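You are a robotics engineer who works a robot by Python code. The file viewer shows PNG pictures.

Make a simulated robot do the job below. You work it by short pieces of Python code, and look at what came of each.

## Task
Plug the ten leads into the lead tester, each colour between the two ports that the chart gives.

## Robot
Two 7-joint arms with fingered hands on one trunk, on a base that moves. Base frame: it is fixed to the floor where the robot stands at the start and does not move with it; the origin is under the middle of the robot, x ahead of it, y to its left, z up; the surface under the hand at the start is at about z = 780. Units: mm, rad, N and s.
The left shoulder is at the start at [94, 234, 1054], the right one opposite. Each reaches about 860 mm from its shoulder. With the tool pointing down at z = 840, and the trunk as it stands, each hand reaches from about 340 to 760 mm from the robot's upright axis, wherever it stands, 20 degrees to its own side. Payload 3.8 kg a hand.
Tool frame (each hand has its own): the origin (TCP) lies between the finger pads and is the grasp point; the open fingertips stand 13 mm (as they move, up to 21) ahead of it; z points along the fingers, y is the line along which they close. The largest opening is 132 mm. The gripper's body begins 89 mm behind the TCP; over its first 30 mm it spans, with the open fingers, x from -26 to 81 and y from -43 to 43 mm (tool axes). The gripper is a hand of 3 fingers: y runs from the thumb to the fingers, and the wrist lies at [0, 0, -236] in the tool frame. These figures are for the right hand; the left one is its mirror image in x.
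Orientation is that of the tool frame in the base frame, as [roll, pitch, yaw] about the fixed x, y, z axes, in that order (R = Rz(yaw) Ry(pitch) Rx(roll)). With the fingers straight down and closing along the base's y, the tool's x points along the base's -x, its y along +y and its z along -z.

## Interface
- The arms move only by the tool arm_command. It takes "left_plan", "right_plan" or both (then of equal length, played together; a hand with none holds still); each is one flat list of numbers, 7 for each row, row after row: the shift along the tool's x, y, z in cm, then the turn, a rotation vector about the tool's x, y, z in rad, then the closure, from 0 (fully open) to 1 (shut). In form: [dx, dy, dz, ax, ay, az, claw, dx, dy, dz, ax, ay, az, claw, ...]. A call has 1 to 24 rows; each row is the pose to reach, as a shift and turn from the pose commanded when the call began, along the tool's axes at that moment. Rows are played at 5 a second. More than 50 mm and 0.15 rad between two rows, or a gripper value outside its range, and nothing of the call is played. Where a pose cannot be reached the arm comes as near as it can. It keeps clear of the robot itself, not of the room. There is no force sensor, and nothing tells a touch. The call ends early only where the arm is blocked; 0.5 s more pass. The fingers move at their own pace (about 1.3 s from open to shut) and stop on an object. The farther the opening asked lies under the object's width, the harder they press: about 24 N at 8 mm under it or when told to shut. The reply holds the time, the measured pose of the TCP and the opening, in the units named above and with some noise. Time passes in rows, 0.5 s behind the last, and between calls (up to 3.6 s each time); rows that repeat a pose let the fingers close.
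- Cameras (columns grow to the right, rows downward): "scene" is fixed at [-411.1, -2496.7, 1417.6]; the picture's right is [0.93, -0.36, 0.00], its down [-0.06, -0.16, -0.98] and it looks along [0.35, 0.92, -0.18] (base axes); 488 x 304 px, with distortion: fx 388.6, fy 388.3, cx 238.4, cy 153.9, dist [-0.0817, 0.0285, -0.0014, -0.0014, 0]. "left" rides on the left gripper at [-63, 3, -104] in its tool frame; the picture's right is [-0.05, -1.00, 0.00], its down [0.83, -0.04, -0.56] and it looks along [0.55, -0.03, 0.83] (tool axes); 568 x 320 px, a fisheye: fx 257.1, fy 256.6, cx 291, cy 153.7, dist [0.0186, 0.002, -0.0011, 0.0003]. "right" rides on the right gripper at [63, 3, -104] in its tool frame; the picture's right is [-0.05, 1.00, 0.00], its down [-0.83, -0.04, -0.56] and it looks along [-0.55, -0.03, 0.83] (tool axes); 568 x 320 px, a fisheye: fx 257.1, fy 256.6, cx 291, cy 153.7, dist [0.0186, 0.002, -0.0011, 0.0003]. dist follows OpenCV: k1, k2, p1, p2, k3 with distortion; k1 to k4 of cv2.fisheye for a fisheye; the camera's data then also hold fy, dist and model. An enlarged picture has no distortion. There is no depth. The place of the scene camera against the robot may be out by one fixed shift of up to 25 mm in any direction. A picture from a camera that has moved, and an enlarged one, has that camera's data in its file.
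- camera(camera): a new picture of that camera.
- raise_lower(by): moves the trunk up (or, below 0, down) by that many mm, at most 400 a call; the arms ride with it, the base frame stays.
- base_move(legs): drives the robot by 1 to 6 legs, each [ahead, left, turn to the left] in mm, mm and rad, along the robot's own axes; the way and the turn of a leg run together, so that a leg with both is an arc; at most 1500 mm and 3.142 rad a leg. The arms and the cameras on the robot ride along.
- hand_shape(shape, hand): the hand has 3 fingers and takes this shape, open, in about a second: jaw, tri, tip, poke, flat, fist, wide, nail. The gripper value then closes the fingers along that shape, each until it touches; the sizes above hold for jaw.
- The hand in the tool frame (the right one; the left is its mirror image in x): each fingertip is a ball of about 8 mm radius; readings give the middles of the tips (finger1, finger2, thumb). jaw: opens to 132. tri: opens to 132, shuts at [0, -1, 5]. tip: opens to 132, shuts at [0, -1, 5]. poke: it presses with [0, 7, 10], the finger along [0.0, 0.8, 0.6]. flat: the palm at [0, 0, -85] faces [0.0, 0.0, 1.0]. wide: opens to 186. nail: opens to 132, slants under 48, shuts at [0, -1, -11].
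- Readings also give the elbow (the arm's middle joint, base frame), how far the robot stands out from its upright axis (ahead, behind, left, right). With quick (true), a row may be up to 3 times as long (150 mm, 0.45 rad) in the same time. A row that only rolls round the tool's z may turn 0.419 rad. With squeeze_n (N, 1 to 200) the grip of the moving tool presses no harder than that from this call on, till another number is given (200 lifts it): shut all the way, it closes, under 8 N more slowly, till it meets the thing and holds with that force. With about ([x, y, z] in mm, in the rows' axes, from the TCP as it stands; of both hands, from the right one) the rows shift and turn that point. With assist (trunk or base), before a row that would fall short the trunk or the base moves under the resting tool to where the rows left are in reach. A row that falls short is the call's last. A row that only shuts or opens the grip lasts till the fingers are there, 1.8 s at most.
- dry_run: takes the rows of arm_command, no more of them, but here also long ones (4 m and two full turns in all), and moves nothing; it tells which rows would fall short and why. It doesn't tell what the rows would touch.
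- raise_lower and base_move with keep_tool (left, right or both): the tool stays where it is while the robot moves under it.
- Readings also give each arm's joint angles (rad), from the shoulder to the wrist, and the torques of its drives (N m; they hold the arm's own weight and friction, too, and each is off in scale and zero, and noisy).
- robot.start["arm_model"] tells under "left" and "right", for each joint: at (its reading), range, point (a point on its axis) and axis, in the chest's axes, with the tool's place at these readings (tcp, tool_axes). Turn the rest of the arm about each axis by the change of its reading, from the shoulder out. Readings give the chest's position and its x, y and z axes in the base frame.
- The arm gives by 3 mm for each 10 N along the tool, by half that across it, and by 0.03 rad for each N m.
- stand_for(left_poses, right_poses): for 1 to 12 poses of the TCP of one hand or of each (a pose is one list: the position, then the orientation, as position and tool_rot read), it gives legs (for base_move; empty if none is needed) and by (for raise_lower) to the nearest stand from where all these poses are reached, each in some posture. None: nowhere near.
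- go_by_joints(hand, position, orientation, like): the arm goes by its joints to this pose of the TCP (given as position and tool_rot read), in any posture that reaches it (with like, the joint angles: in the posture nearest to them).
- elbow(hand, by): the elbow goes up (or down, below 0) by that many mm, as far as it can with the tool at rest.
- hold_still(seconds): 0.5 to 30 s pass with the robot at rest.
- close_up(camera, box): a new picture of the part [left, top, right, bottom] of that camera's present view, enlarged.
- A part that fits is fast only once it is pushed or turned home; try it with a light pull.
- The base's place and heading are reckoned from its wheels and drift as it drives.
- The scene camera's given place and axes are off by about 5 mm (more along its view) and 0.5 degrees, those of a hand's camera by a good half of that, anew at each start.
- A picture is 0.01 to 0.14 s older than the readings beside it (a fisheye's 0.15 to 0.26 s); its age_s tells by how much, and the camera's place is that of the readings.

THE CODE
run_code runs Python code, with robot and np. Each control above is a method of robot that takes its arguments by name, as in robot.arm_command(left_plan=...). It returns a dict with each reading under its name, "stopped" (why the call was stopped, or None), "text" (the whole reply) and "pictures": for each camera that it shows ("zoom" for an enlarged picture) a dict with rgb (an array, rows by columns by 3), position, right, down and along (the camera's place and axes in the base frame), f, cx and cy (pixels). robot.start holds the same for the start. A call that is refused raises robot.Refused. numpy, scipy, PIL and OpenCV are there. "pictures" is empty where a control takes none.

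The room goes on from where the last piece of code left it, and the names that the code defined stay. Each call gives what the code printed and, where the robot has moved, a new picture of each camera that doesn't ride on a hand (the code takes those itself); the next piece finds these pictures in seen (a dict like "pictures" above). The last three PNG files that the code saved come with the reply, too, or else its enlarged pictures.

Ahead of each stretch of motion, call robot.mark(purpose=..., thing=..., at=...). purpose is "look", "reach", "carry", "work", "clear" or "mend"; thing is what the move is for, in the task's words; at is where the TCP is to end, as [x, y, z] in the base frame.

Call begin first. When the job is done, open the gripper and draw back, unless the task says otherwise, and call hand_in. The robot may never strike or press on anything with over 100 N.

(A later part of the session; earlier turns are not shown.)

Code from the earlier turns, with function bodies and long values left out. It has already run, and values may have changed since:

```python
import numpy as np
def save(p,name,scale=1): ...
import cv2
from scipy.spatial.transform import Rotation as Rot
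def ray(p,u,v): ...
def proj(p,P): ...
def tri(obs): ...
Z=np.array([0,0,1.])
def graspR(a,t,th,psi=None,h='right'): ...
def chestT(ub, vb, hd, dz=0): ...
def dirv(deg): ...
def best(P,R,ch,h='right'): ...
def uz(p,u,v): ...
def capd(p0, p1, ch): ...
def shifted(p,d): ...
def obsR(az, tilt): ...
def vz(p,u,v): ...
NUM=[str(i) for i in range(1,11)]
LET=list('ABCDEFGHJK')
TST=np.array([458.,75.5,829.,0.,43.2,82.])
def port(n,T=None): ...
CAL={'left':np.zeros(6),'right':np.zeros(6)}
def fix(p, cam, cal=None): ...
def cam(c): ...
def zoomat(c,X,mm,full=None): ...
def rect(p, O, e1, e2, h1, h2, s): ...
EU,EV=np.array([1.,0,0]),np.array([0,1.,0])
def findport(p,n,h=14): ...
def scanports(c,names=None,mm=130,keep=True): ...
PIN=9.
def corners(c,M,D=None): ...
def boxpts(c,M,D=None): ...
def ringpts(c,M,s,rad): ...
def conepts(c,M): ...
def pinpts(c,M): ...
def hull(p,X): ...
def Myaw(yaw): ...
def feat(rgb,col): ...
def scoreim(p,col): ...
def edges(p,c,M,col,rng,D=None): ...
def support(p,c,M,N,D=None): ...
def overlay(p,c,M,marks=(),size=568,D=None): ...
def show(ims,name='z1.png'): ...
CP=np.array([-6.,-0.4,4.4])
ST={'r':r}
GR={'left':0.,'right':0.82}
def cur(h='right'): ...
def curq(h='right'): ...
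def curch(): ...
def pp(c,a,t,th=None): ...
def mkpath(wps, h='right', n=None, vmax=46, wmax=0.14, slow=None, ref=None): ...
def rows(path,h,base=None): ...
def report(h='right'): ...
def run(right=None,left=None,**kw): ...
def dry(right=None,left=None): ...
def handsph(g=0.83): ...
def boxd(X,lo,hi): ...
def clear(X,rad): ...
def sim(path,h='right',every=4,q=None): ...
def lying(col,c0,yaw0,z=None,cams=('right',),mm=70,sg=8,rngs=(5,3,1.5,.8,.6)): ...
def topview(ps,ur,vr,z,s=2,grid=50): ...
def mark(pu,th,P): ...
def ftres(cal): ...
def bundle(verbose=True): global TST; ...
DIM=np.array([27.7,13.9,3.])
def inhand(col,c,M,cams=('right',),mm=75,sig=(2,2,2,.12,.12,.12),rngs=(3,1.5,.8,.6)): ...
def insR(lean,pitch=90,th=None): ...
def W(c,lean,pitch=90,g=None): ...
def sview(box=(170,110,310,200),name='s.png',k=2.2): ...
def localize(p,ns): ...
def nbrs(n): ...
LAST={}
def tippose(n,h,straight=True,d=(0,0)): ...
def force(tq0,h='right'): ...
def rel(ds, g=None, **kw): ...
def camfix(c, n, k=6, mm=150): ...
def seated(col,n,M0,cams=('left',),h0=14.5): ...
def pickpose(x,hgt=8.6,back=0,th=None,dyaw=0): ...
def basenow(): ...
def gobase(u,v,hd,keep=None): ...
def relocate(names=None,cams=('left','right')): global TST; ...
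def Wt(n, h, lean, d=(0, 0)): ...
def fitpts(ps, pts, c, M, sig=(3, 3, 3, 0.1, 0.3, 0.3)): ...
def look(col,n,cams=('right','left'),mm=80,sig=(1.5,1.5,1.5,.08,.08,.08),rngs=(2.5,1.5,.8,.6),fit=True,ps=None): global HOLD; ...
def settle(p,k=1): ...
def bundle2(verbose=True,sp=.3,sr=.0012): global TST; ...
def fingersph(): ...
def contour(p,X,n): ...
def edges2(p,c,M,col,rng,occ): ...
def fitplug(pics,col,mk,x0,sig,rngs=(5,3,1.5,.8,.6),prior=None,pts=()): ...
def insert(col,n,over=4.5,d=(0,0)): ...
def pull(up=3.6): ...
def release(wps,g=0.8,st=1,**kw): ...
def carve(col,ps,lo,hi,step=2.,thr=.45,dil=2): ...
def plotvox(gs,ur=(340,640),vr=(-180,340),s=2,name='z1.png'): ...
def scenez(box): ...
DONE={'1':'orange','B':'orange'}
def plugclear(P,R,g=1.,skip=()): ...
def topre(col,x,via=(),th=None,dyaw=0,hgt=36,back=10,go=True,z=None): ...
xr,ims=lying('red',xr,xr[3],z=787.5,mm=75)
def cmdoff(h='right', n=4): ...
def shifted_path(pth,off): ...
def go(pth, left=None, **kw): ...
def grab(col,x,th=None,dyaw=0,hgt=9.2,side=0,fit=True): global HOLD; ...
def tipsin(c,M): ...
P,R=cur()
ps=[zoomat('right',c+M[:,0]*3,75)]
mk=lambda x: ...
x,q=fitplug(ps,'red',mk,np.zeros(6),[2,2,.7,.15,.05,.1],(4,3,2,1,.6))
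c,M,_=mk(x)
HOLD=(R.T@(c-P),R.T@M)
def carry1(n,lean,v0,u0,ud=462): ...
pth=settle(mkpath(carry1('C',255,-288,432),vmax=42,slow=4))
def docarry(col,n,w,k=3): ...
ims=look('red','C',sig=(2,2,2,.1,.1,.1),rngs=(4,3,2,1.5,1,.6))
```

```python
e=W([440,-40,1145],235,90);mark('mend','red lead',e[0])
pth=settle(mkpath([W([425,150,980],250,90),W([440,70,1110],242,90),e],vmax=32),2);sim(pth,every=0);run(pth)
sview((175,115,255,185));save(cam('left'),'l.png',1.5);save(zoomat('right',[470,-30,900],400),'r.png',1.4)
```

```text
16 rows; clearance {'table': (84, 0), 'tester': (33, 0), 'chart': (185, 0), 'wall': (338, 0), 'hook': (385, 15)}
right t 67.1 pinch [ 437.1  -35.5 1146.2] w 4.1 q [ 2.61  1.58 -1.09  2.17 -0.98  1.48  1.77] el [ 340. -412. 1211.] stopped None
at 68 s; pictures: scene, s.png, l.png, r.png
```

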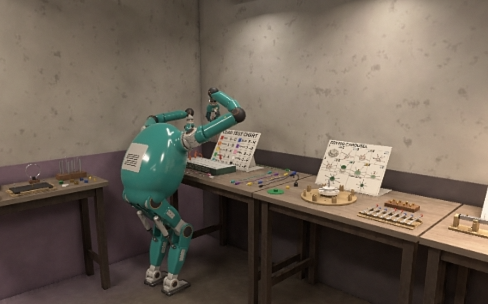

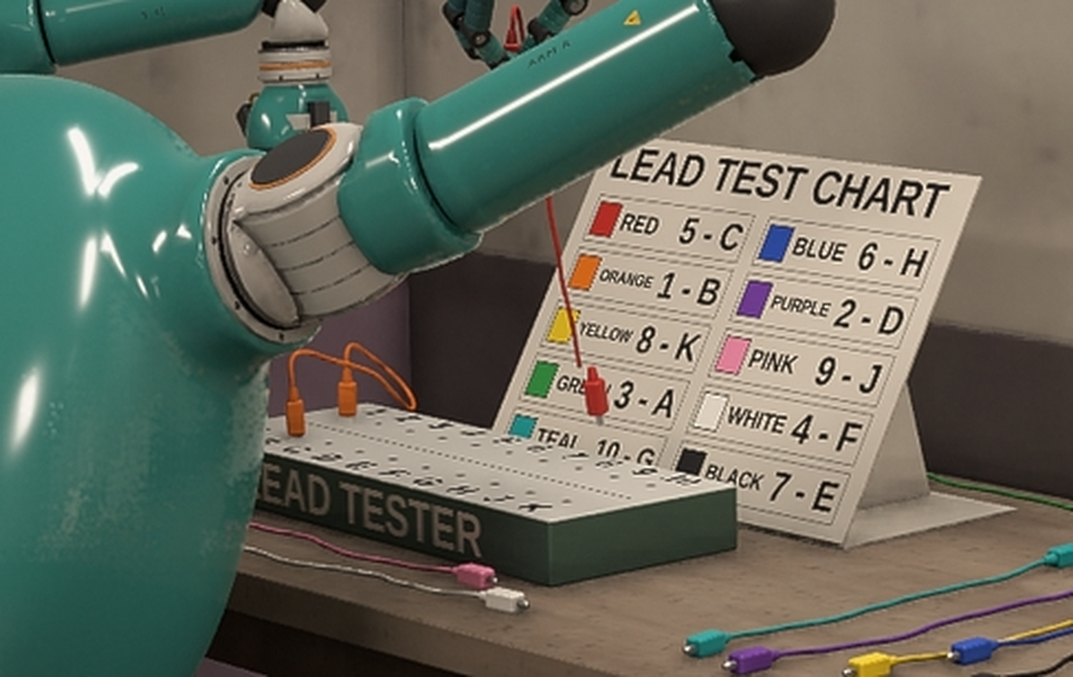

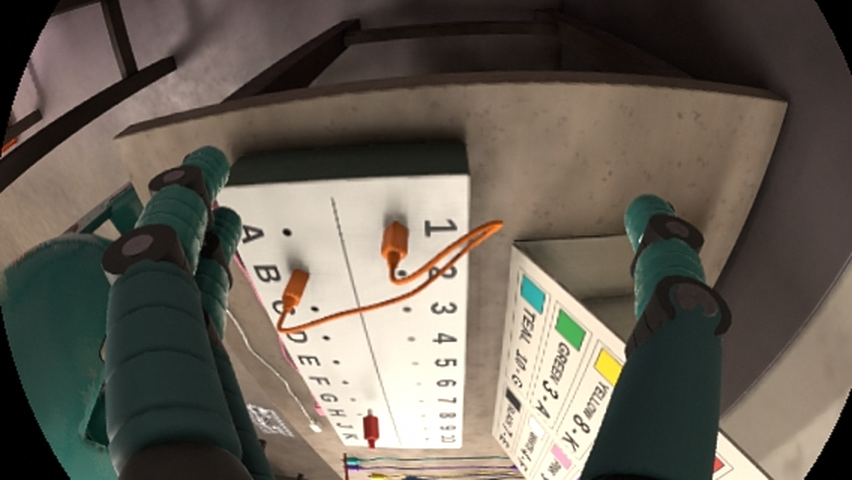

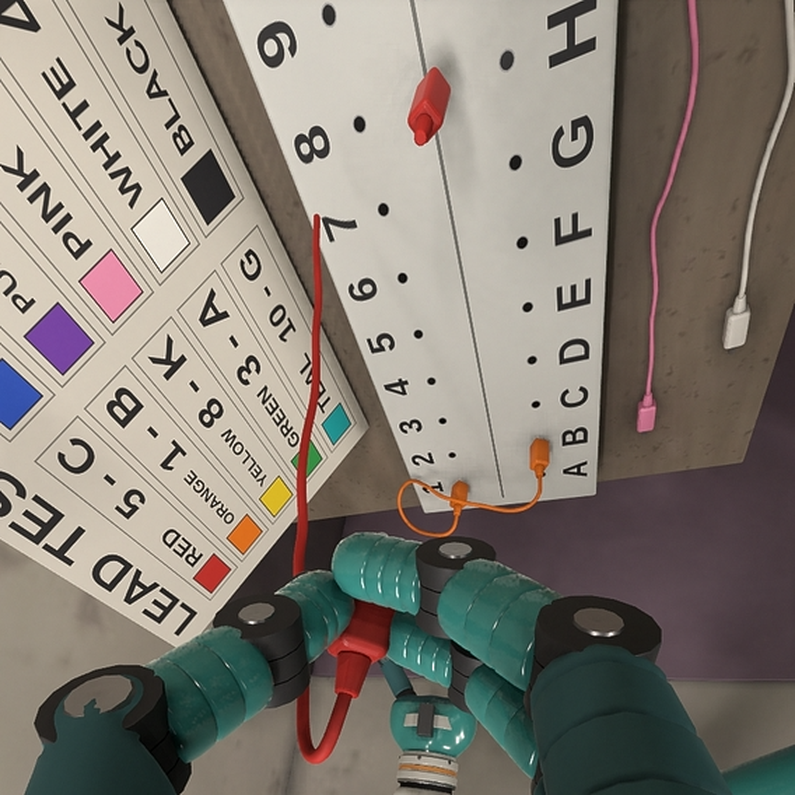

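```python
a=zoomat('right',[470,-30,900],300);b=zoomat('left',[470,-30,880],300)
for p in(a,b):
    m=(scoreim(p,'red')<.4).astype(np.uint8);m=cv2.erode(m,np.ones((9,9)));n_,lab,st,cen=cv2.connectedComponentsWithStats(m);print(np.round(cen[1:]),st[1:,4])
show([overlay(a,None,None),overlay(b,None,None)])
```

```text
[[374.  71.]
 [251. 400.]
 [250. 406.]
 [249. 412.]
 [248. 417.]
 [247. 422.]
 [246. 427.]
 [245. 431.]
 [244. 434.]
 [243. 437.]
 [242. 440.]
 [ 99. 490.]
 [258. 548.]] [ 736    2    1    2    1    1    1    1    1    1    1  239 1359]
[[228. 325.]
 [228. 362.]] [944  67]
at 72 s; pictures: z1.png
```

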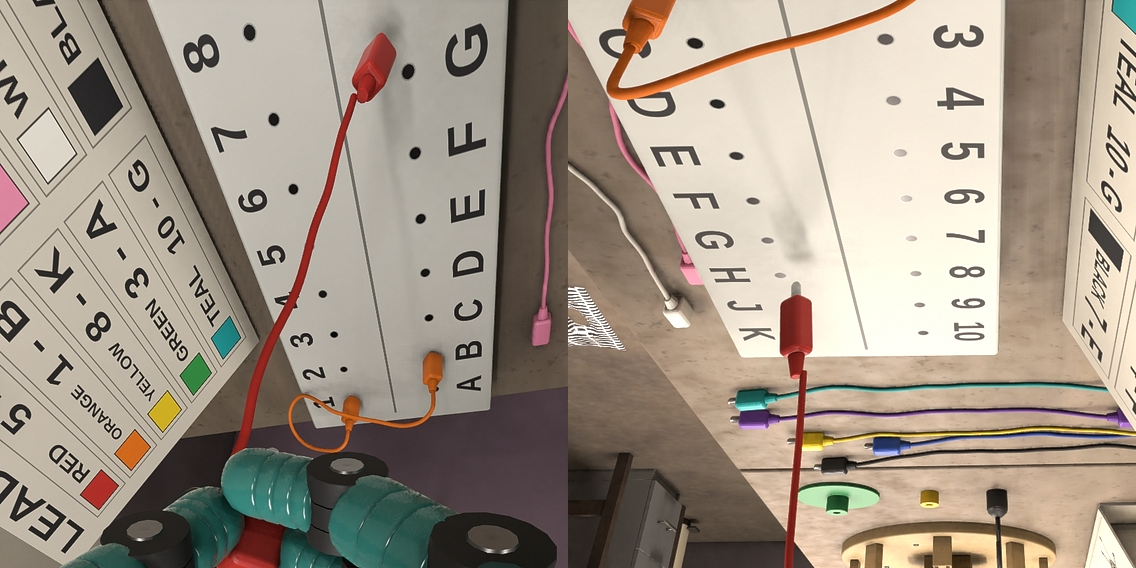

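```python
X,e=tri([(a,375,62),(b,228,325)]);P,R=cur();print(np.round(X),e,np.round(X-P-R@CP))
```

```text
[431. -13. 866.] [np.float64(2.1), np.float64(2.1)] [  -6.   22. -280.]
at 72 s; pictures: none, as the robot has not moved
```

```python
mark('carry','red lead',Wt('C',-9,250)[0])
w=[W([452,-85,1140],235,90),W([455,-108,1118],236,90),W([455,-85,1080],238,90),W([455,-15,1025],242,90),W([445,85,960],246,90),Wt('C',32,250),Wt('C',8,250)]
pth=settle(mkpath(w,vmax=27,slow=4));sim(pth,every=0)
if len(pth)<=24:
    go(pth);ims=look('red','C',sig=(2,2,2,.1,.1,.1),rngs=(3,2,1.5,1,.6));show(ims);save(cam('left'),'l.png',1.5)
```

```text
21 rows; clearance {'table': (66, 20), 'tester': (15, 20), 'chart': (168, 20), 'wall': (333, 16), 'hook': (343, 9)}
right t 77.1 pinch [418.2 172.3 867.8] w 3.6 q [ 2.07  0.97 -1.45  2.35 -2.06  0.84  1.94] el [ 481. -268. 1092.] stopped None
red C loc [(0, 0.0), (4, 0.9)] d [-1.1  0.7  1.3] [1.  3.7 1.4] (59, 105) tip-port [ 2.1 -0.7  9.5] tilt [2.8 2.9]
at 77 s; pictures: scene, z1.png, l.png
```

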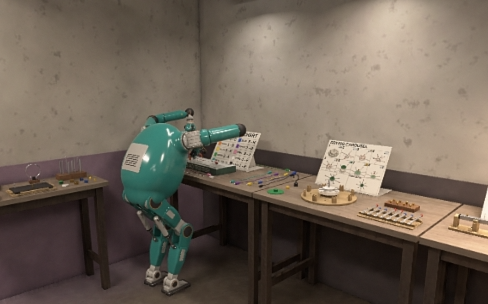

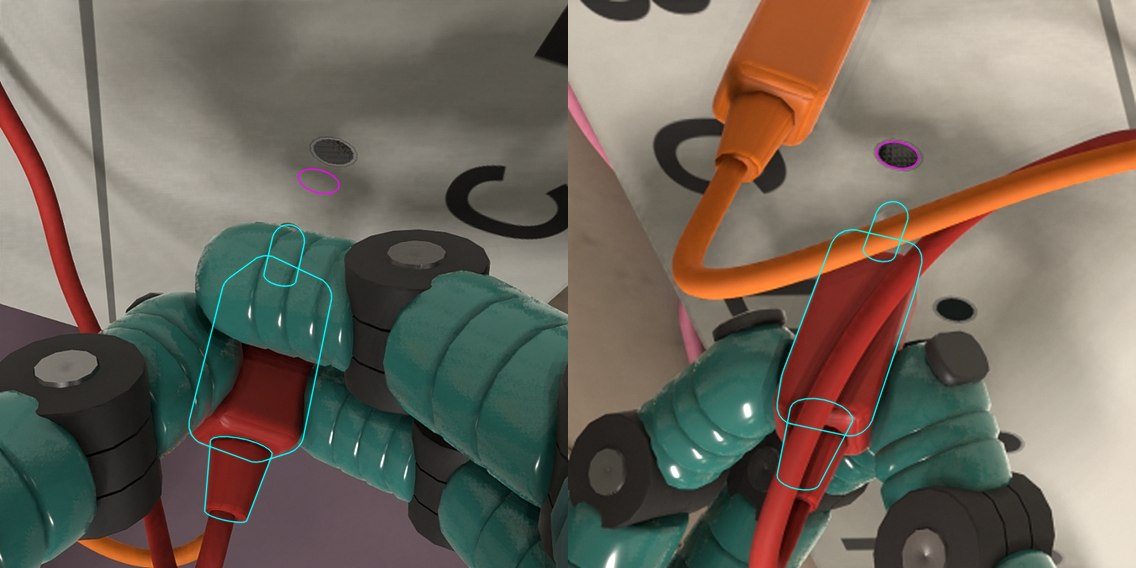

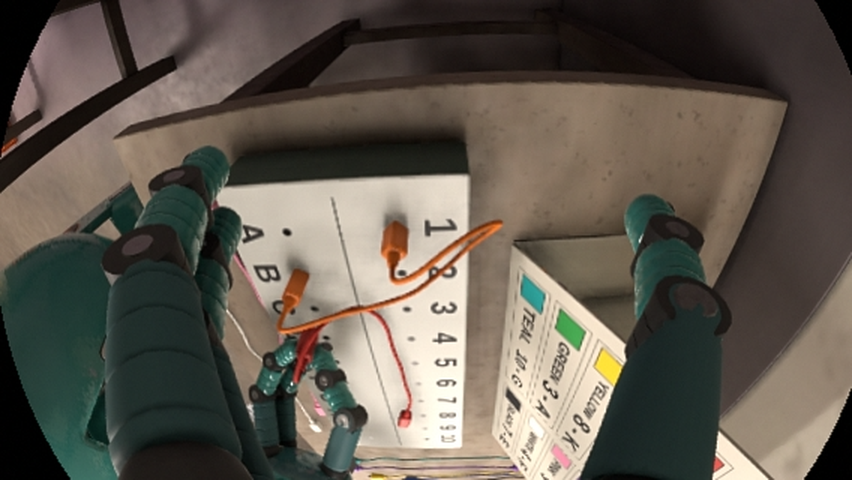

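```python
def findport(p,n,h=14,thr=.8):
    O=port(n);s=8;im,ok=rect(p,O,-EV,EU,h,h,s)
    if ok.mean()<.6: return None
    g=cv2.GaussianBlur(im.astype(np.float32).mean(2),(0,0),1.5);yy,xx=np.mgrid[-44:45,-44:45];rr=np.hypot(xx,yy)/s
    T=np.clip((rr-3.45)*2+.5,0,1).astype(np.float32)
    m=cv2.matchTemplate(g,T,cv2.TM_CCOEFF_NORMED);m[cv2.erode(ok.astype(np.uint8),np.ones((89,89)))[44:-44,44:-44]==0]=0;j,i=np.unravel_index(m.argmax(),m.shape)
    if m.max()<thr or min(i,j)==0 or max(i,j)==m.shape[0]-1 or m[j-1:j+2,i-1:i+2].min()==0: return None
    sub=lambda a,b,c:(a-c)/(2*(a-2*b+c))
    x=i+sub(*m[j,i-1:i+2])+44;y=j+sub(*m[j-1:j+2,i])+44
    X=O-EV*(x/s-h)+EU*(h-y/s);return X,proj(p,X),m.max()
def camfix(c,n,k=6,mm=150,vb=False):
    full=cam(c);ns=sorted([j for j in NUM+LET if j not in DONE],key=lambda j:np.linalg.norm(port(j)-port(n)))[:k];ob=[];pics=[]
    for j in ns:
        d=port(j)-full['position'];d/=np.linalg.norm(d);uv=proj(full,port(j))
        if d@full['along']<0.45 or not(-20<uv[0]<590 and -90<uv[1]<335): continue
        f=None;seenp=False
        for p in pics:
            if rect(p,port(j),-EV,EU,12,12,1)[1].all(): seenp=True;f=findport(p,j,17,.87);break
        if not seenp: p=zoomat(c,port(j),mm,full);pics.append(p);f=findport(p,j,17,.87)
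        if f: ob.append((p,j,f[1]))
        if vb: print(j,f and (np.round(f[0]-port(j),1)[:2],round(float(f[2]),2)))
    if not ob: return (lambda p:p),0,np.zeros(3)
    def f(x): return np.concatenate([np.cross(ray(q,*uv),port(j)-q['position'])/.1 for p,j,uv in ob for q in[fix(p,c,CAL[c]+x)]])
    x=np.zeros(6);sg=np.array([2,2,2,.003,.003,.003])
    for it in range(8):
        r0=f(x);J=np.stack([f(x+e)-r0 for e in np.eye(6)*sg*1e-3],1)*1e3;w=np.repeat(1/(1+(r0.reshape(-1,3)**2).sum(1)/(9*(4**max(0,4-it)))),3)
        x=x-sg*np.linalg.solve(J.T@(J*w[:,None])+np.eye(6),J.T@(w*r0)+x/sg)
    if vb: print(np.round(f(x)*.1,2),x)
    return (lambda p:fix(p,c,CAL[c]+x)),int((w[::3]>.5).sum()),fix(full,c,CAL[c]+x)['position']-full['position']
for k in('right','left'): g,no,e=camfix(k,'C',8,vb=True);print(k,no,np.round(e,1))
print(cmdoff())
```

```text
C None
D (array([-0.7, -6.6]), 0.94)
3 (array([-5.5, -9.5]), 0.96)
A None
E (array([-0.7, -4. ]), 0.94)
2 None
4 (array([-5.6, -6.8]), 0.96)
5 (array([-5.9, -4.2]), 0.95)
[ 0.02 -0.04 -0.04  0.    0.02  0.04 -0.02  0.04  0.02 -0.02  0.02  0.01  0.01 -0.06 -0.02] [-2.58872392  4.79923278 -0.21205613 -0.00016889  0.00178075 -0.00144135]
right 5 [1.1 1.4 5.2]
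C (array([-1., -0.]), 0.91)
D (array([-1.1, -0. ]), 0.98)
3 (array([-1.1, -0.3]), 0.98)
A (array([-0.9, -0.2]), 0.98)
E None
2 None
4 (array([-1.1, -0.4]), 0.99)
5 (array([-0.9, -0.2]), 0.96)
[-0.05  0.02  0.01 -0.02 -0.05  0.08  0.02 -0.03  0.04  0.03  0.02 -0.03  0.04 -0.01  0.01 -0.02  0.06 -0.1 ] [ 1.10050021 -0.51426686  0.10002087 -0.00085091 -0.00071031 -0.00153678]
left 6 [ 1.1  0.3 -0.4]
[ 0.63541387  0.27152032 -0.4499955 ]
at 77 s; pictures: scene, 435_zoom.png, 436_zoom.png, 437_zoom.png
```

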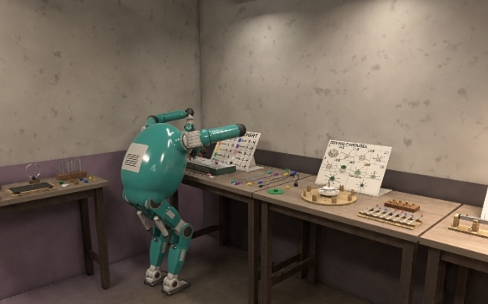

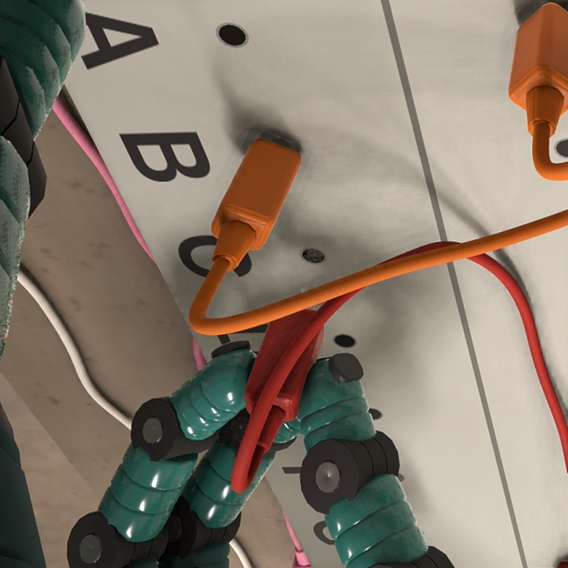

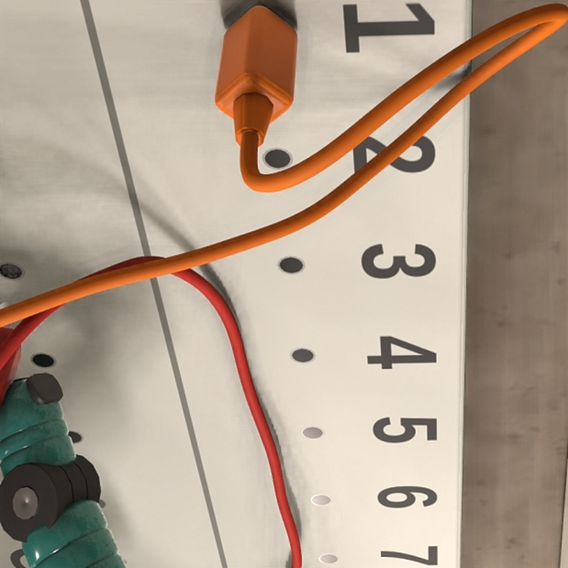

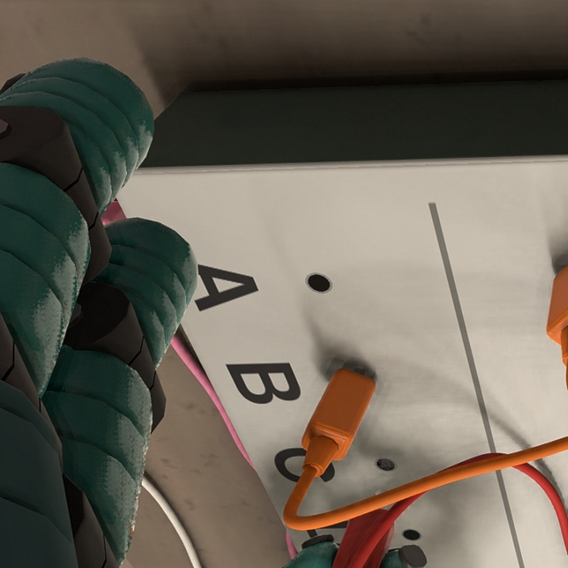

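```python
ST['r']=robot.hold_still(seconds=.5);report()
def look(col,n,cams=('right','left'),mm=80,sig=(1.5,1.5,1.5,.08,.08,.08),rngs=(3,2,1.5,1,.6),fit=True,ps=None,pts=()):
    # HOLD stays true to the hand; DLT is the error of the hand's measured place against the ports
    global HOLD
    P,R=cur();lo=[];q=None;x=np.zeros(6)
    if ps is None:
        ps=[];LAST['dlt']=np.zeros(3)
        for k in cams:
            g,no,e=camfix(k,n,8);X=P+R@HOLD[0]+LAST['dlt'];p0=zoomat(k,X+R@HOLD[1][:,0]*10,mm);p=g(p0);ps.append(p);lo.append((no,[round(float(v),1) for v in e]))
            if k=='right':
                A=lambda p:np.stack([p['right'],p['down'],p['along']],1)
                LAST['dlt']=p['position']+A(p)@A(p0).T@(X-p0['position'])-X
    c,M=P+R@HOLD[0]+LAST['dlt'],R@HOLD[1]
    if fit:
        mk=lambda x:(c+M@x[:3],M@Rot.from_rotvec(x[3:]).as_matrix(),DIM)
        x,q=fitplug(ps,col,mk,np.zeros(6),np.array(sig,float),rngs,pts=pts);c,M,_=mk(x);HOLD=(R.T@(c-P-LAST['dlt']),R.T@M)
    tip=c+M[:,0]*(DIM[0]/2+PIN)
    print(col,n,'loc',lo,'d',np.round(x[:3],1),np.round(np.degrees(x[3:]),1),q,'tip-port',np.round(tip-port(n),1),'tilt',np.round(np.degrees(M[:2,0]),1),'hold',np.round(HOLD[0],1),np.round(HOLD[1][:,0],2))
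    LAST['ps']=ps;return [overlay(p,c,M,[(port(n),-3.35)]) for p in ps]
show(look('red','C',sig=(2,2,2,.1,.1,.1)))
```

```text
right t 77.6 pinch [418.3 172.4 868.2] w 3.6 q [ 2.07  0.97 -1.45  2.35 -2.06  0.85  1.94] el [ 482. -267. 1096.] stopped None
red C loc [(6, [1.3, 1.4, -0.1]), (4, [1.1, 0.3, -0.1])] d [ 0.   0.2 -0.3] [-6.3  2.7 -0.2] (96, 115) tip-port [3.9 2.  9.8] tilt [3.5 5.4] hold [-6.1  0.7 10.1] [0.53 0.22 0.82]
at 78 s; pictures: scene, z1.png
```

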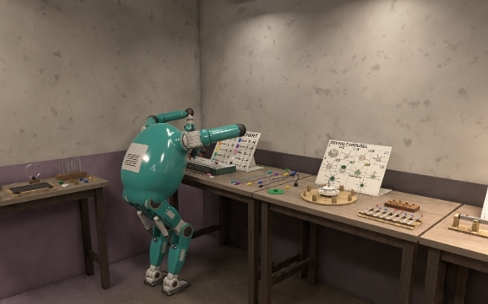

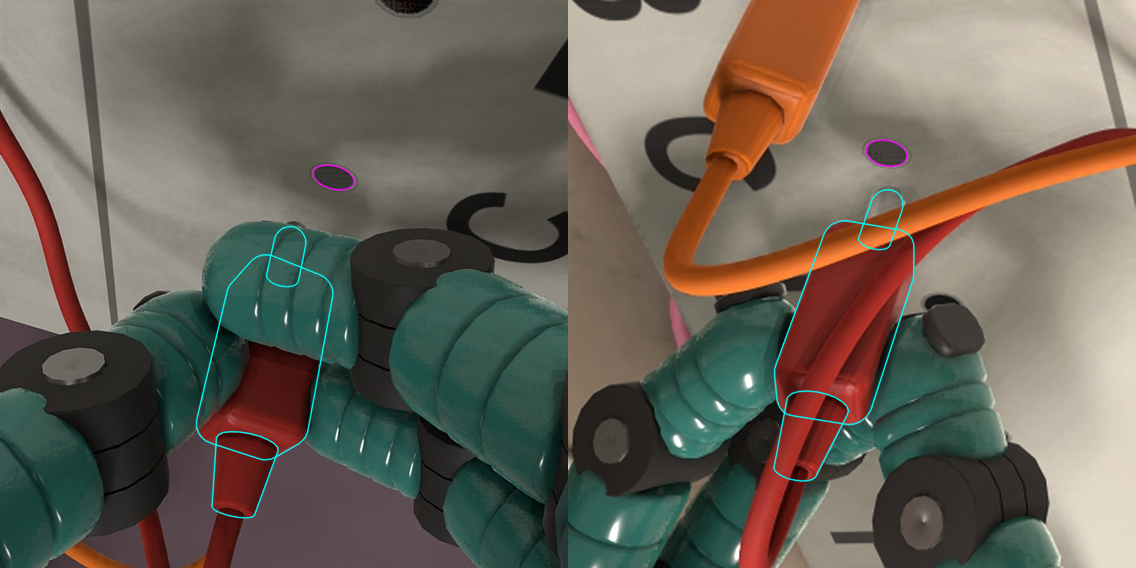

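```python
TST[:2]-=[1.2,.8];LAST['dlt']=LAST['dlt']-[1.2,.8,0]
def tippose(n,h,straight=True,d=(0,0)):
    P,R=cur();a=R@HOLD[1][:,0]
    if straight: v=np.cross(a,-Z);R=Rot.from_rotvec(v/np.linalg.norm(v)*np.arcsin(np.linalg.norm(v))).as_matrix()@R
    return port(n)+[d[0],d[1],h]-LAST['dlt']-R@(HOLD[0]+HOLD[1][:,0]*(DIM[0]/2+PIN)),R
run(settle(mkpath([tippose('C',3.5)],vmax=8,wmax=.06),2));show(look('red','C',mm=70))
```

```text
right t 78.8 pinch [414.3 172.7 860.2] w 3.6 q [ 2.13  0.94 -1.48  2.28 -1.88  0.86  1.86] el [ 483. -252. 1111.] stopped None
red C loc [(6, [-0.1, 0.7, 0.2]), (4, [0.3, -0.3, 0.4])] d [-0.6  1.7  0.4] [-0.6 -0.4  0.1] (91, 104) tip-port [-0.4 -0.9  2.8] tilt [-0.2 -0.3] hold [-5.3 -0.7  9.2] [0.54 0.22 0.81]
at 79 s; pictures: scene, z1.png
```

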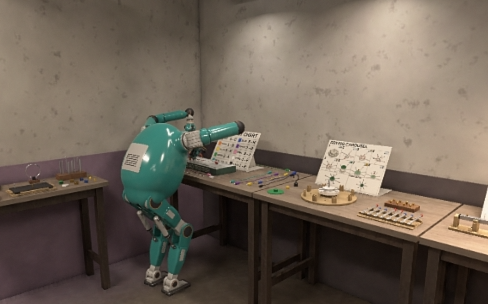

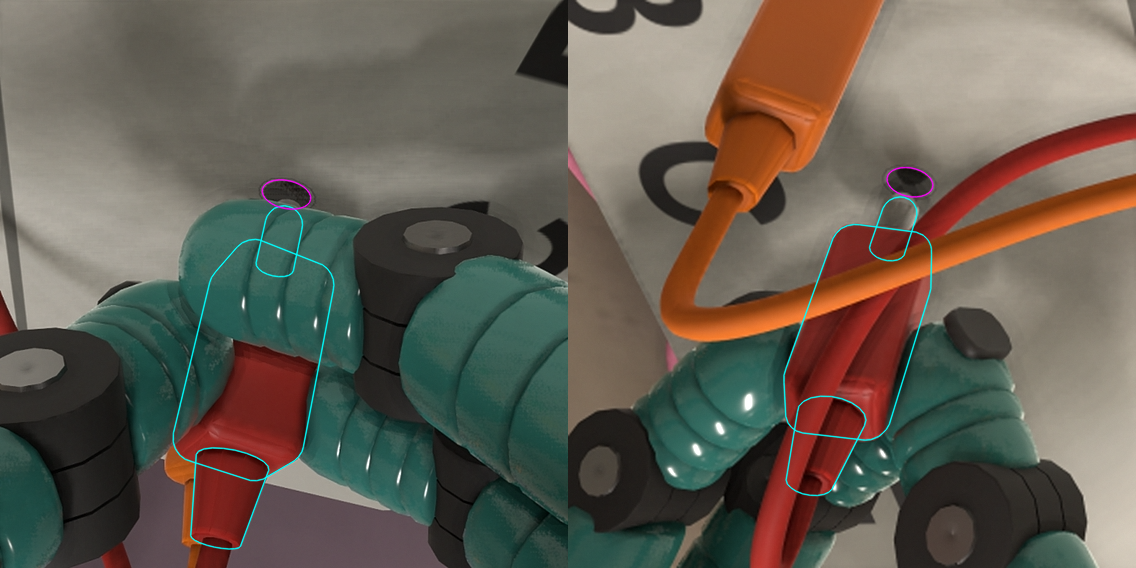

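```python
PIN=9.6;STIP=DIM[0]/2+PIN-2.5
def insert(col,n,over=5,d=(0,0)):
    LAST['tq']=np.array(ST['r']['right_joint torques']);P,R=tippose(n,0,d=d);mark('work',col+' lead',P-Z*9)
    h0=(cur()[0]-P)[2];pth=(mkpath([(P+Z*3,R)],vmax=7,wmax=.05) if h0>4.5 else [])+[(P+Z*k,R,1.) for k in(1.2,-1.5,-5,-8.5,-12,-9.5-over)]
    run(pth);lag=cur()[0]-pth[-1][0];LAST['lag']=lag;print('push: lag',np.round(lag,1),'depth %.1f'%(P[2]-cur()[0][2]),'F',force(LAST['tq']));return P[2]-cur()[0][2]
def plugin(col,n,**kw):
    dp=insert(col,n,**kw);ok=False
    if dp>7.5:
        rose,F=pull();ok=rose<2 and F<-2
    P,R=cur();show(seated(col,n,R@HOLD[1],('left','right')))
    if ok: DONE[n]=col
    print('HOLDS' if ok else 'CHECK');return ok
plugin('red','C')
x2,ims=lying('red',[475,-30],270,z=837.6,cams=('left',),mm=120,sg=20,rngs=(15,8,5,3,1.5,.8));show(ims,'z2.png')
```

```text
right t 80.4 pinch [416.4 173.8 850. ] w 4.4 q [ 2.09  0.93 -1.49  2.28 -1.94  0.84  1.88] el [ 481. -254. 1099.] stopped None
push: lag [1.8 0.4 6.4] depth 8.1 F [-0.8 -2.3 10.3]
right t 81.3 pinch [417.1 174.9 851.8] w 3.1 q [ 2.11  0.92 -1.48  2.28 -1.91  0.86  1.87] el [ 486. -250. 1102.] stopped None
pull: rose 1.9 F [-1.   1.5 -9.1]
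left 2 [-0.09145486 -0.0957857  -0.14487556]; right 4 [ 0.15895657 -0.95400561 -2.17125253]; red C gap 1.73 tilt [-0.7 -0.4] (81, 97)
HOLDS
red [473.  -30.3 837.5 256.2] (84, 95)
at 81 s; pictures: scene, z1.png, z2.png
```

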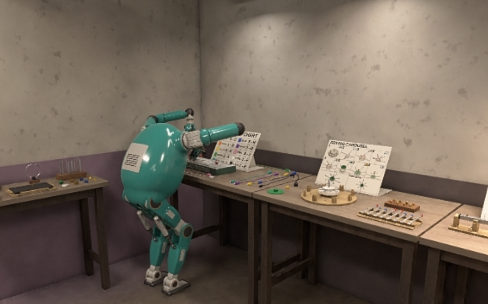

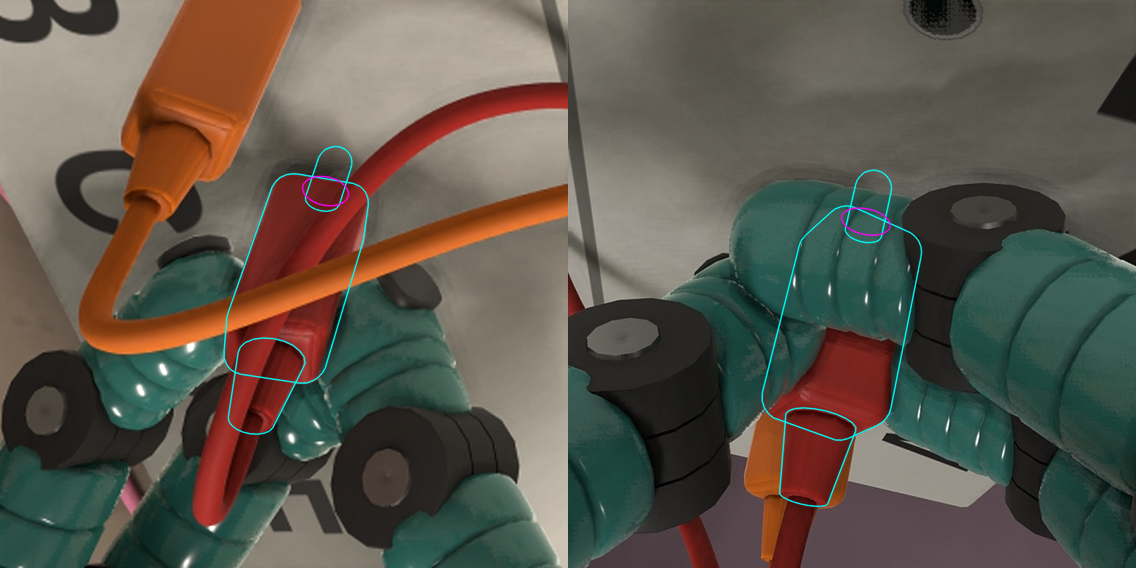

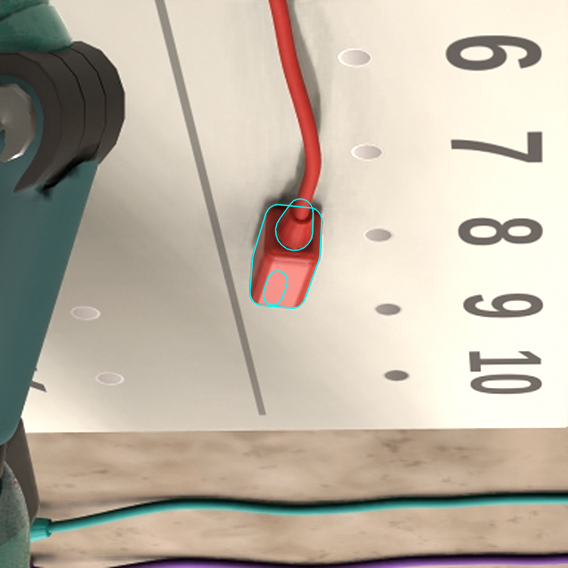

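```python
def pull(up=2.6):
    P,R=cur();lag=LAST['lag'];cmd=P+Z*up;dz=lag[2]+up
    rel([Z*dz*.55+lag*[.3,.3,0],Z*dz+lag*[.5,.5,0]]);LAST['lagp']=cmd[2]-cur()[0][2];F=force(LAST['tq']);print('pull: rose %.1f'%(cur()[0][2]-P[2]),'F',F);return cur()[0][2]-P[2],F[2]
def leave(lean,d=38,up=16):
    P,R=cur();return (P+Z*up+dirv(lean)*d,R)
def topre(col,x,via=(),th=None,dyaw=0,hgt=34,back=8,doit=True,rel_=None,fit=True):
    # rel_: name of the lead that is let go first
    P,R=cur();g0=GR['right']
    if rel_: GR['right']=.8
    pre=pickpose(x,hgt,back,th,dyaw);pth=settle(mkpath(list(via)+[(*pre,.83)],slow=6),2);sim(pth,every=0);GR['right']=g0
    txt=robot.dry_run(right_plan=rows(pth[::-2][::-1]+[(*pickpose(x,9,0,th,dyaw),.83)],'right'))['text'].split('\n')[0];print(txt)
    if not doit or 'every row' not in txt: return None,None
    if rel_:
        lag=LAST.get('lagp',0);mark('clear',rel_+' lead',P);run([(P-Z*lag,R,1.),(P-Z*lag,R,.8)])
    mark('reach',col+' lead',pickpose(x,9,0,th,dyaw)[0]);go(pth)
    return lying(col,x,x[3],z=x[2],mm=75)
x2[2]=837.6
x2,ims=topre('red',x2,[leave(250),W([450,40,925],252,45)],rel_='red');show(ims)
```

```text
17 rows; clearance {'table': (57, 0), 'tester': (7, 0), 'chart': (97, 14), 'wall': (290, 16), 'hook': (389, 1)}
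every row is in reach
right t 83.0 pinch [418.7 173.9 854.7] w 27.0 q [ 2.1   0.93 -1.48  2.28 -1.91  0.86  1.86] el [ 484. -250. 1103.] stopped None
right t 86.6 pinch [474.1 -18.1 864.6] w 23.9 q [ 2.48  0.37 -2.12  1.43 -0.9   1.92  1.26] el [ 452.  -62. 1167.] stopped None
red [473.7 -29.3 837.3 255.8] (74, 104)
at 87 s; pictures: scene, z1.png
```

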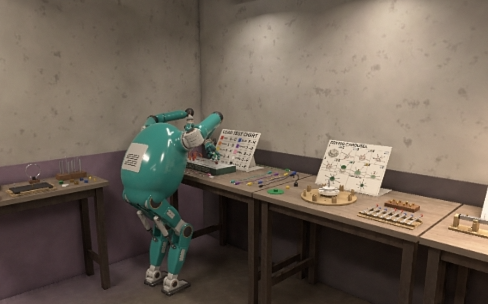

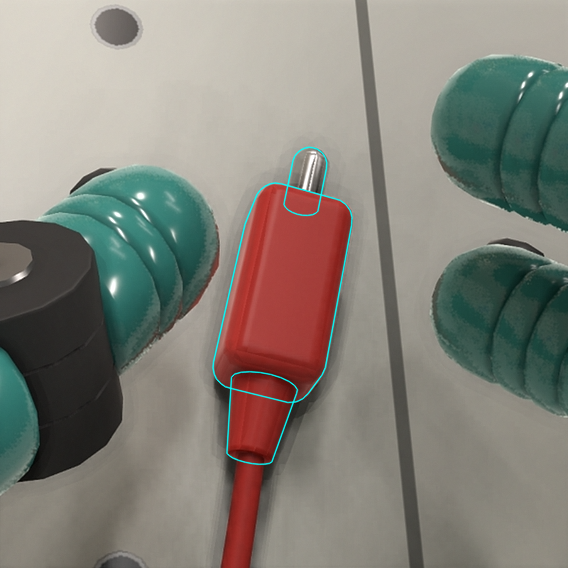

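```python
NOM=(np.array([-5.6,1.2,9.8]),Rot.from_matrix([[.53,.45,.72],[.2,-.89,.42],[.83,-.08,-.55]]).as_matrix())
def grab(col,x,th=None,dyaw=0,hgt=9.0,side=0,fit=True):
    global HOLD
    P1,R1=pickpose(x,hgt,0,th,dyaw);mark('reach',col+' lead',P1);s=np.cross(Z,dirv(x[3]))*side
    w=[(P1+Z*9+s,R1,.85)] if (cur()[0]-P1)[2]>14 else []
    go(mkpath(w+[(P1+Z*1.3+s,R1,.85)],vmax=14,slow=2.5))
    P,R=cur();e=P1+R1@CP-P-R@CP;print('err',np.round(e,1));e[2]=np.clip(e[2],-2,1)
    run([(P+e*.7,R,.88),(P+e,R,.92),(P+e,R,1.),(P+e,R,1.),(P+e,R,1.)]);ft=np.array(ST['r']['right_fingertips']);gap=np.linalg.norm(ft[1]-ft[2])-16;print(ST['r']['right_fingertips'],'gap %.1f'%gap);P,R=cur()
    M=Myaw(x[3]);mid=P+R@(ft[1]+ft[2])/2;c=x[:3]+M[:,1]*((mid-x[:3])@M[:,1]);M=M@Rot.from_rotvec([.12,0,0]).as_matrix()
    c,M,ps=inhand(col,c,M,sig=(1.5,1.5,.5,.1,.03,.1) if fit else (1e-3,)*6);HOLD=(R.T@(c-P),R.T@M);tipsin(c,M);LAST['dlt']=np.zeros(3)
    a=[(M.T@(P+R@t-c))[0] for t in ft[1:]];LAST['gripok']=8<gap<14 and min(a)>-11.5
    return [overlay(ps[0],c,M)]
def docarry(col,n,w,k=3,vmax=44):
    mark('carry',col+' lead',Wt(n,-9,250)[0])
    pth=settle(mkpath(w,vmax=vmax,wmax=.145,slow=3),2);sim(pth,every=0)
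    txt=robot.dry_run(right_plan=rows(pth[::-2][::-1],'right'))['text'].split('\n')[0];print(txt)
    if 'every row' not in txt: return False
    if len(pth)<=24: return go(pth)
    return run(mkpath(w[:k],vmax=vmax)) and go(settle(mkpath(w[k:],vmax=vmax,slow=3),2))
ims=grab('red',x2)
if LAST['gripok'] and docarry('red','5',[W([476,-10,900],256,22),W([500,70,945],255,70),Wt('5',30,252),Wt('5',7,252)]): ims+=look('red','5',sig=(2,2,2,.1,.1,.1))
show(ims);save(cam('left'),'l.png',1.5)
```

```text
right t 87.8 pinch [474.7 -24.  841.4] w 19.3 q [ 2.44  0.37 -2.13  1.44 -0.92  1.87  1.28] el [ 458.  -66. 1153.] stopped None
err [ 0.4  0.  -2. ]
right t 89.4 pinch [477.1 -24.1 839.7] w 10.9 q [ 2.44  0.37 -2.13  1.43 -0.93  1.88  1.27] el [ 455.  -65. 1149.] stopped None
[[12.6, -0.1, -1.6], [-12.1, 14.5, 4.6], [0.3, -7.8, 1.1]] gap 9.8
red shift(a,side,top) [-0.5 -1.1  0. ] rot deg [ 0.6 -0.   3.4] (25, 27)
tips in plug frame (a,side,top): [[0.0, 13.2, 18.9], [-6.2, -10.8, 3.2], [-5.4, 14.9, 5.2]]
17 rows; clearance {'table': (64, 0), 'tester': (14, 0), 'chart': (101, 0), 'wall': (292, 0), 'hook': (353, 16)}
every row is in reach
right t 92.9 pinch [498.6  89.2 866.3] w 7.3 q [ 2.4   1.2  -1.89  2.16 -1.38  0.56  1.36] el [ 439. -322. 1180.] stopped None
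red 5 loc [(5, [0.4, -0.1, -0.1]), (5, [-0.6, 0.0, -0.2])] d [-0.2  3.2 -0.7] [-0.8  0.5 -3.7] (119, 131) tip-port [1.  0.2 7. ] tilt [-3.5  1.7] hold [-6.   1.  10.1] [0.51 0.19 0.84]
at 93 s; pictures: scene, z1.png, l.png
```

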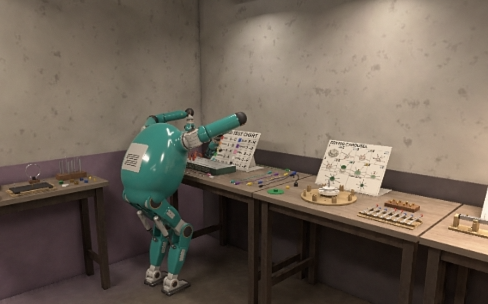

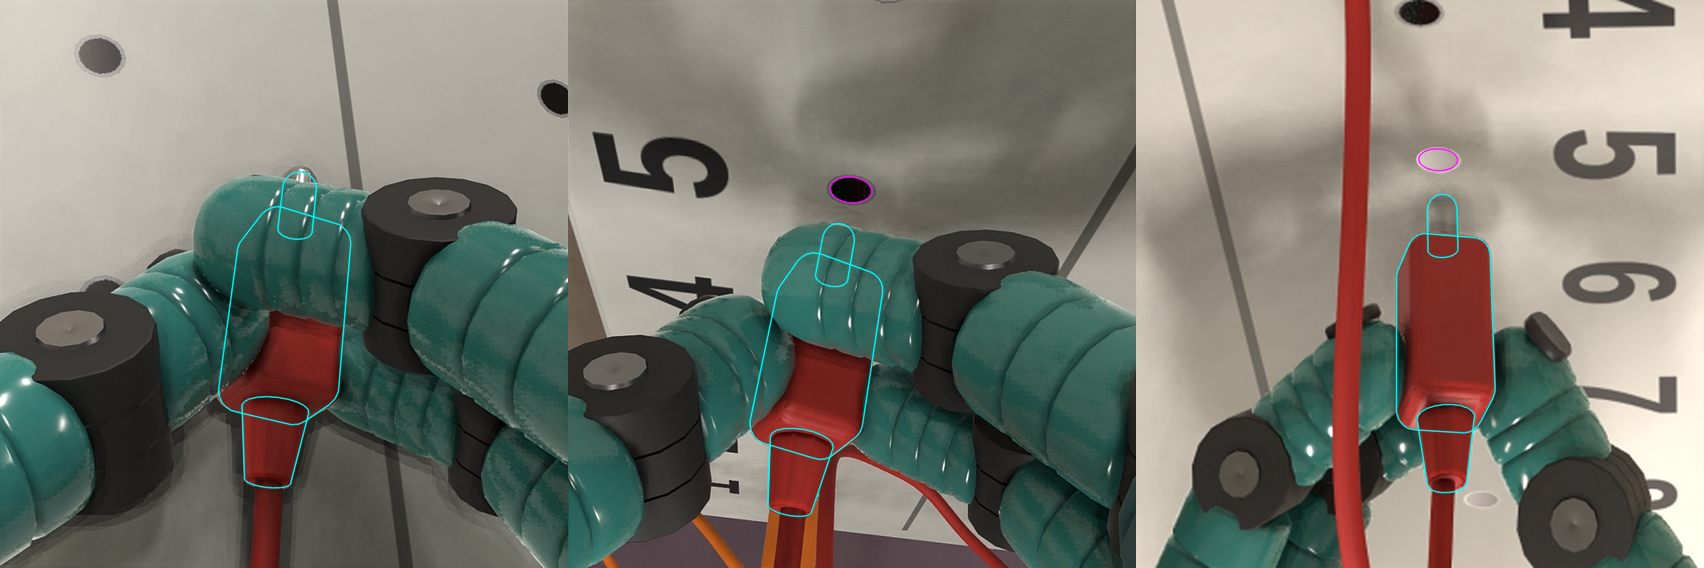

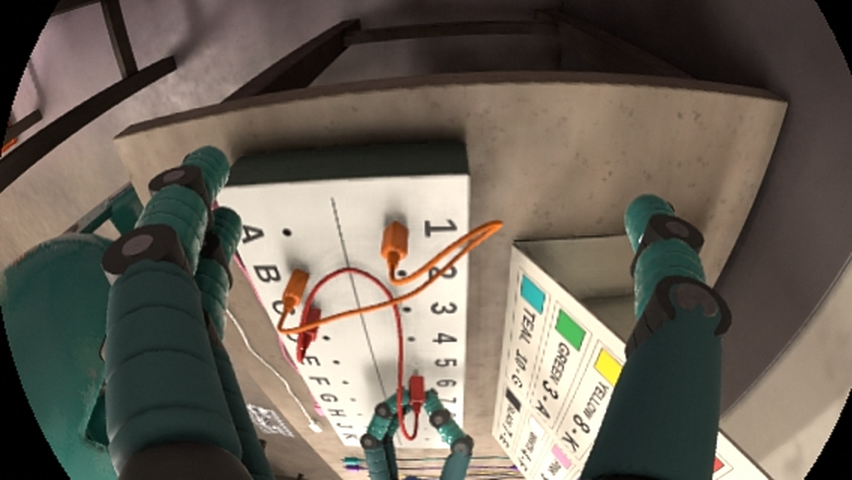

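```python
plugin('red','5')
```

```text
right t 95.2 pinch [495.8  90.3 849.4] w 6.7 q [ 2.41  1.16 -1.96  2.2  -1.62  0.52  1.56] el [ 442. -311. 1184.] stopped None
push: lag [-0.1  0.4  4.3] depth 10.2 F [ 0.6 -0.   8. ]
right t 96.0 pinch [496.5  89.8 850.8] w 5.3 q [ 2.42  1.16 -1.95  2.2  -1.6   0.54  1.54] el [ 444. -311. 1182.] stopped None
pull: rose 1.5 F [-0.9  0.4 -2.9]
left 3 [-0.4325911  -0.11305413 -0.13834926]; right 3 [ 0.18667772 -0.1359115   0.08571592]; red 5 gap 0.19 tilt [1.  0.9] (116, 122)
HOLDS
at 96 s; pictures: scene, z1.png
```

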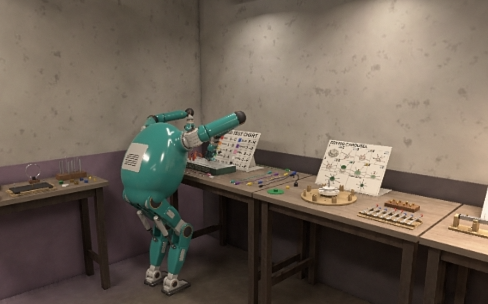

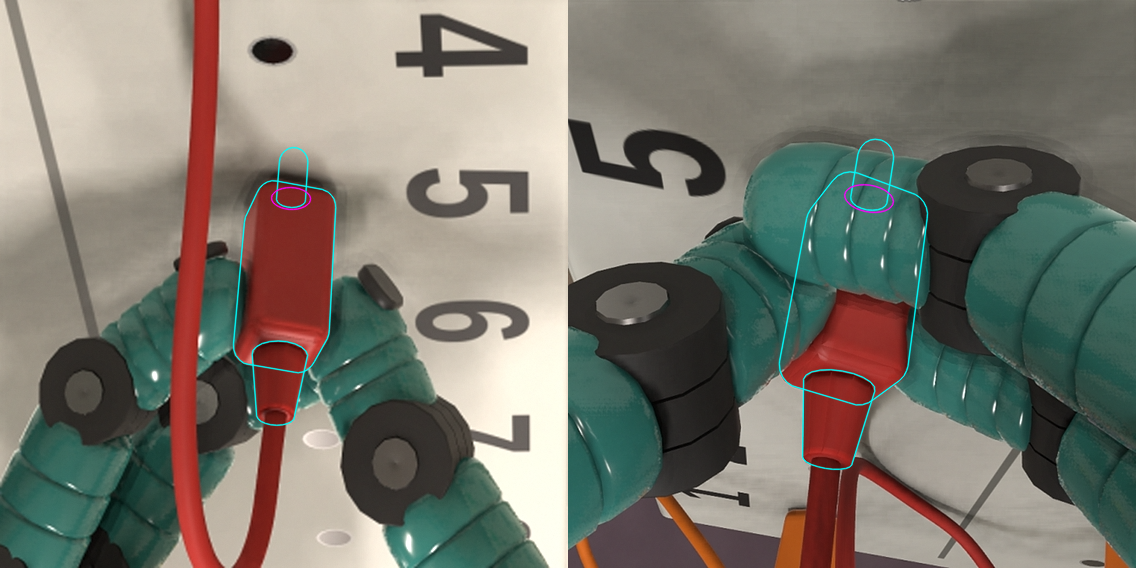

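```python
P,R=cur();e=W([470,-60,905],245,80);mark('clear','red lead',e[0])
release([leave(252),e],st=2)
def gaps(ns,cams=('left','right'),size=380):
    ims=[];G={k:camfix(k,ns[0],12)[0] for k in cams}
    for n in ns:
        ps=[G[k](zoomat(k,port(n)+Z*14,60)) for k in cams];col=DONE[n];bst=None
        for yw in(0,22,45,67):
            t=dirv(yw);M0=np.stack([-Z,np.cross(t,-Z),t],1)
            def mk(x): M=Rot.from_rotvec(x[1:4]).as_matrix()@M0;return port(n)-M[:,0]*x[0]+[x[4],x[5],0],M,DIM
            x,q=fitplug(ps,col,mk,np.array([14.3,0,0,0,0,0]),np.array([2,.02,.02,.3,.3,.3]),(2,1,.6))
            if bst is None or q[0]>bst[1][0]: bst=(x,q,mk(x))
        x,q,(c,M,_)=bst;print(col,n,'gap %.2f'%(x[0]-DIM[0]/2),np.round(x[4:],1),'tilt',np.round(np.degrees(M[:2,0]),1),q);ims.append(np.vstack([overlay(p,c,M,size=size) for p in ps]))
    return ims
show(gaps(['5','C','B','1']))
```

```text
right t 98.8 pinch [471.5 -59.7 907.2] w 25.0 q [ 2.62  1.65 -1.96  2.42 -1.36  0.95  1.47] el [ 338. -431. 1184.] stopped None
red 5 gap 0.06 [-0.2 -0. ] tilt [ 0.9 -0.5] (204, 206)
red C gap 2.70 [0.1 0.2] tilt [-1.2 -1.1] (85, 101)
orange B gap 0.70 [-0.3 -0.1] tilt [ 0.9 -1.5] (148, 156)
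orange 1 gap 0.16 [0.2 0.1] tilt [-0.9 -1.3] (165, 180)
at 99 s; pictures: scene, z1.png
```

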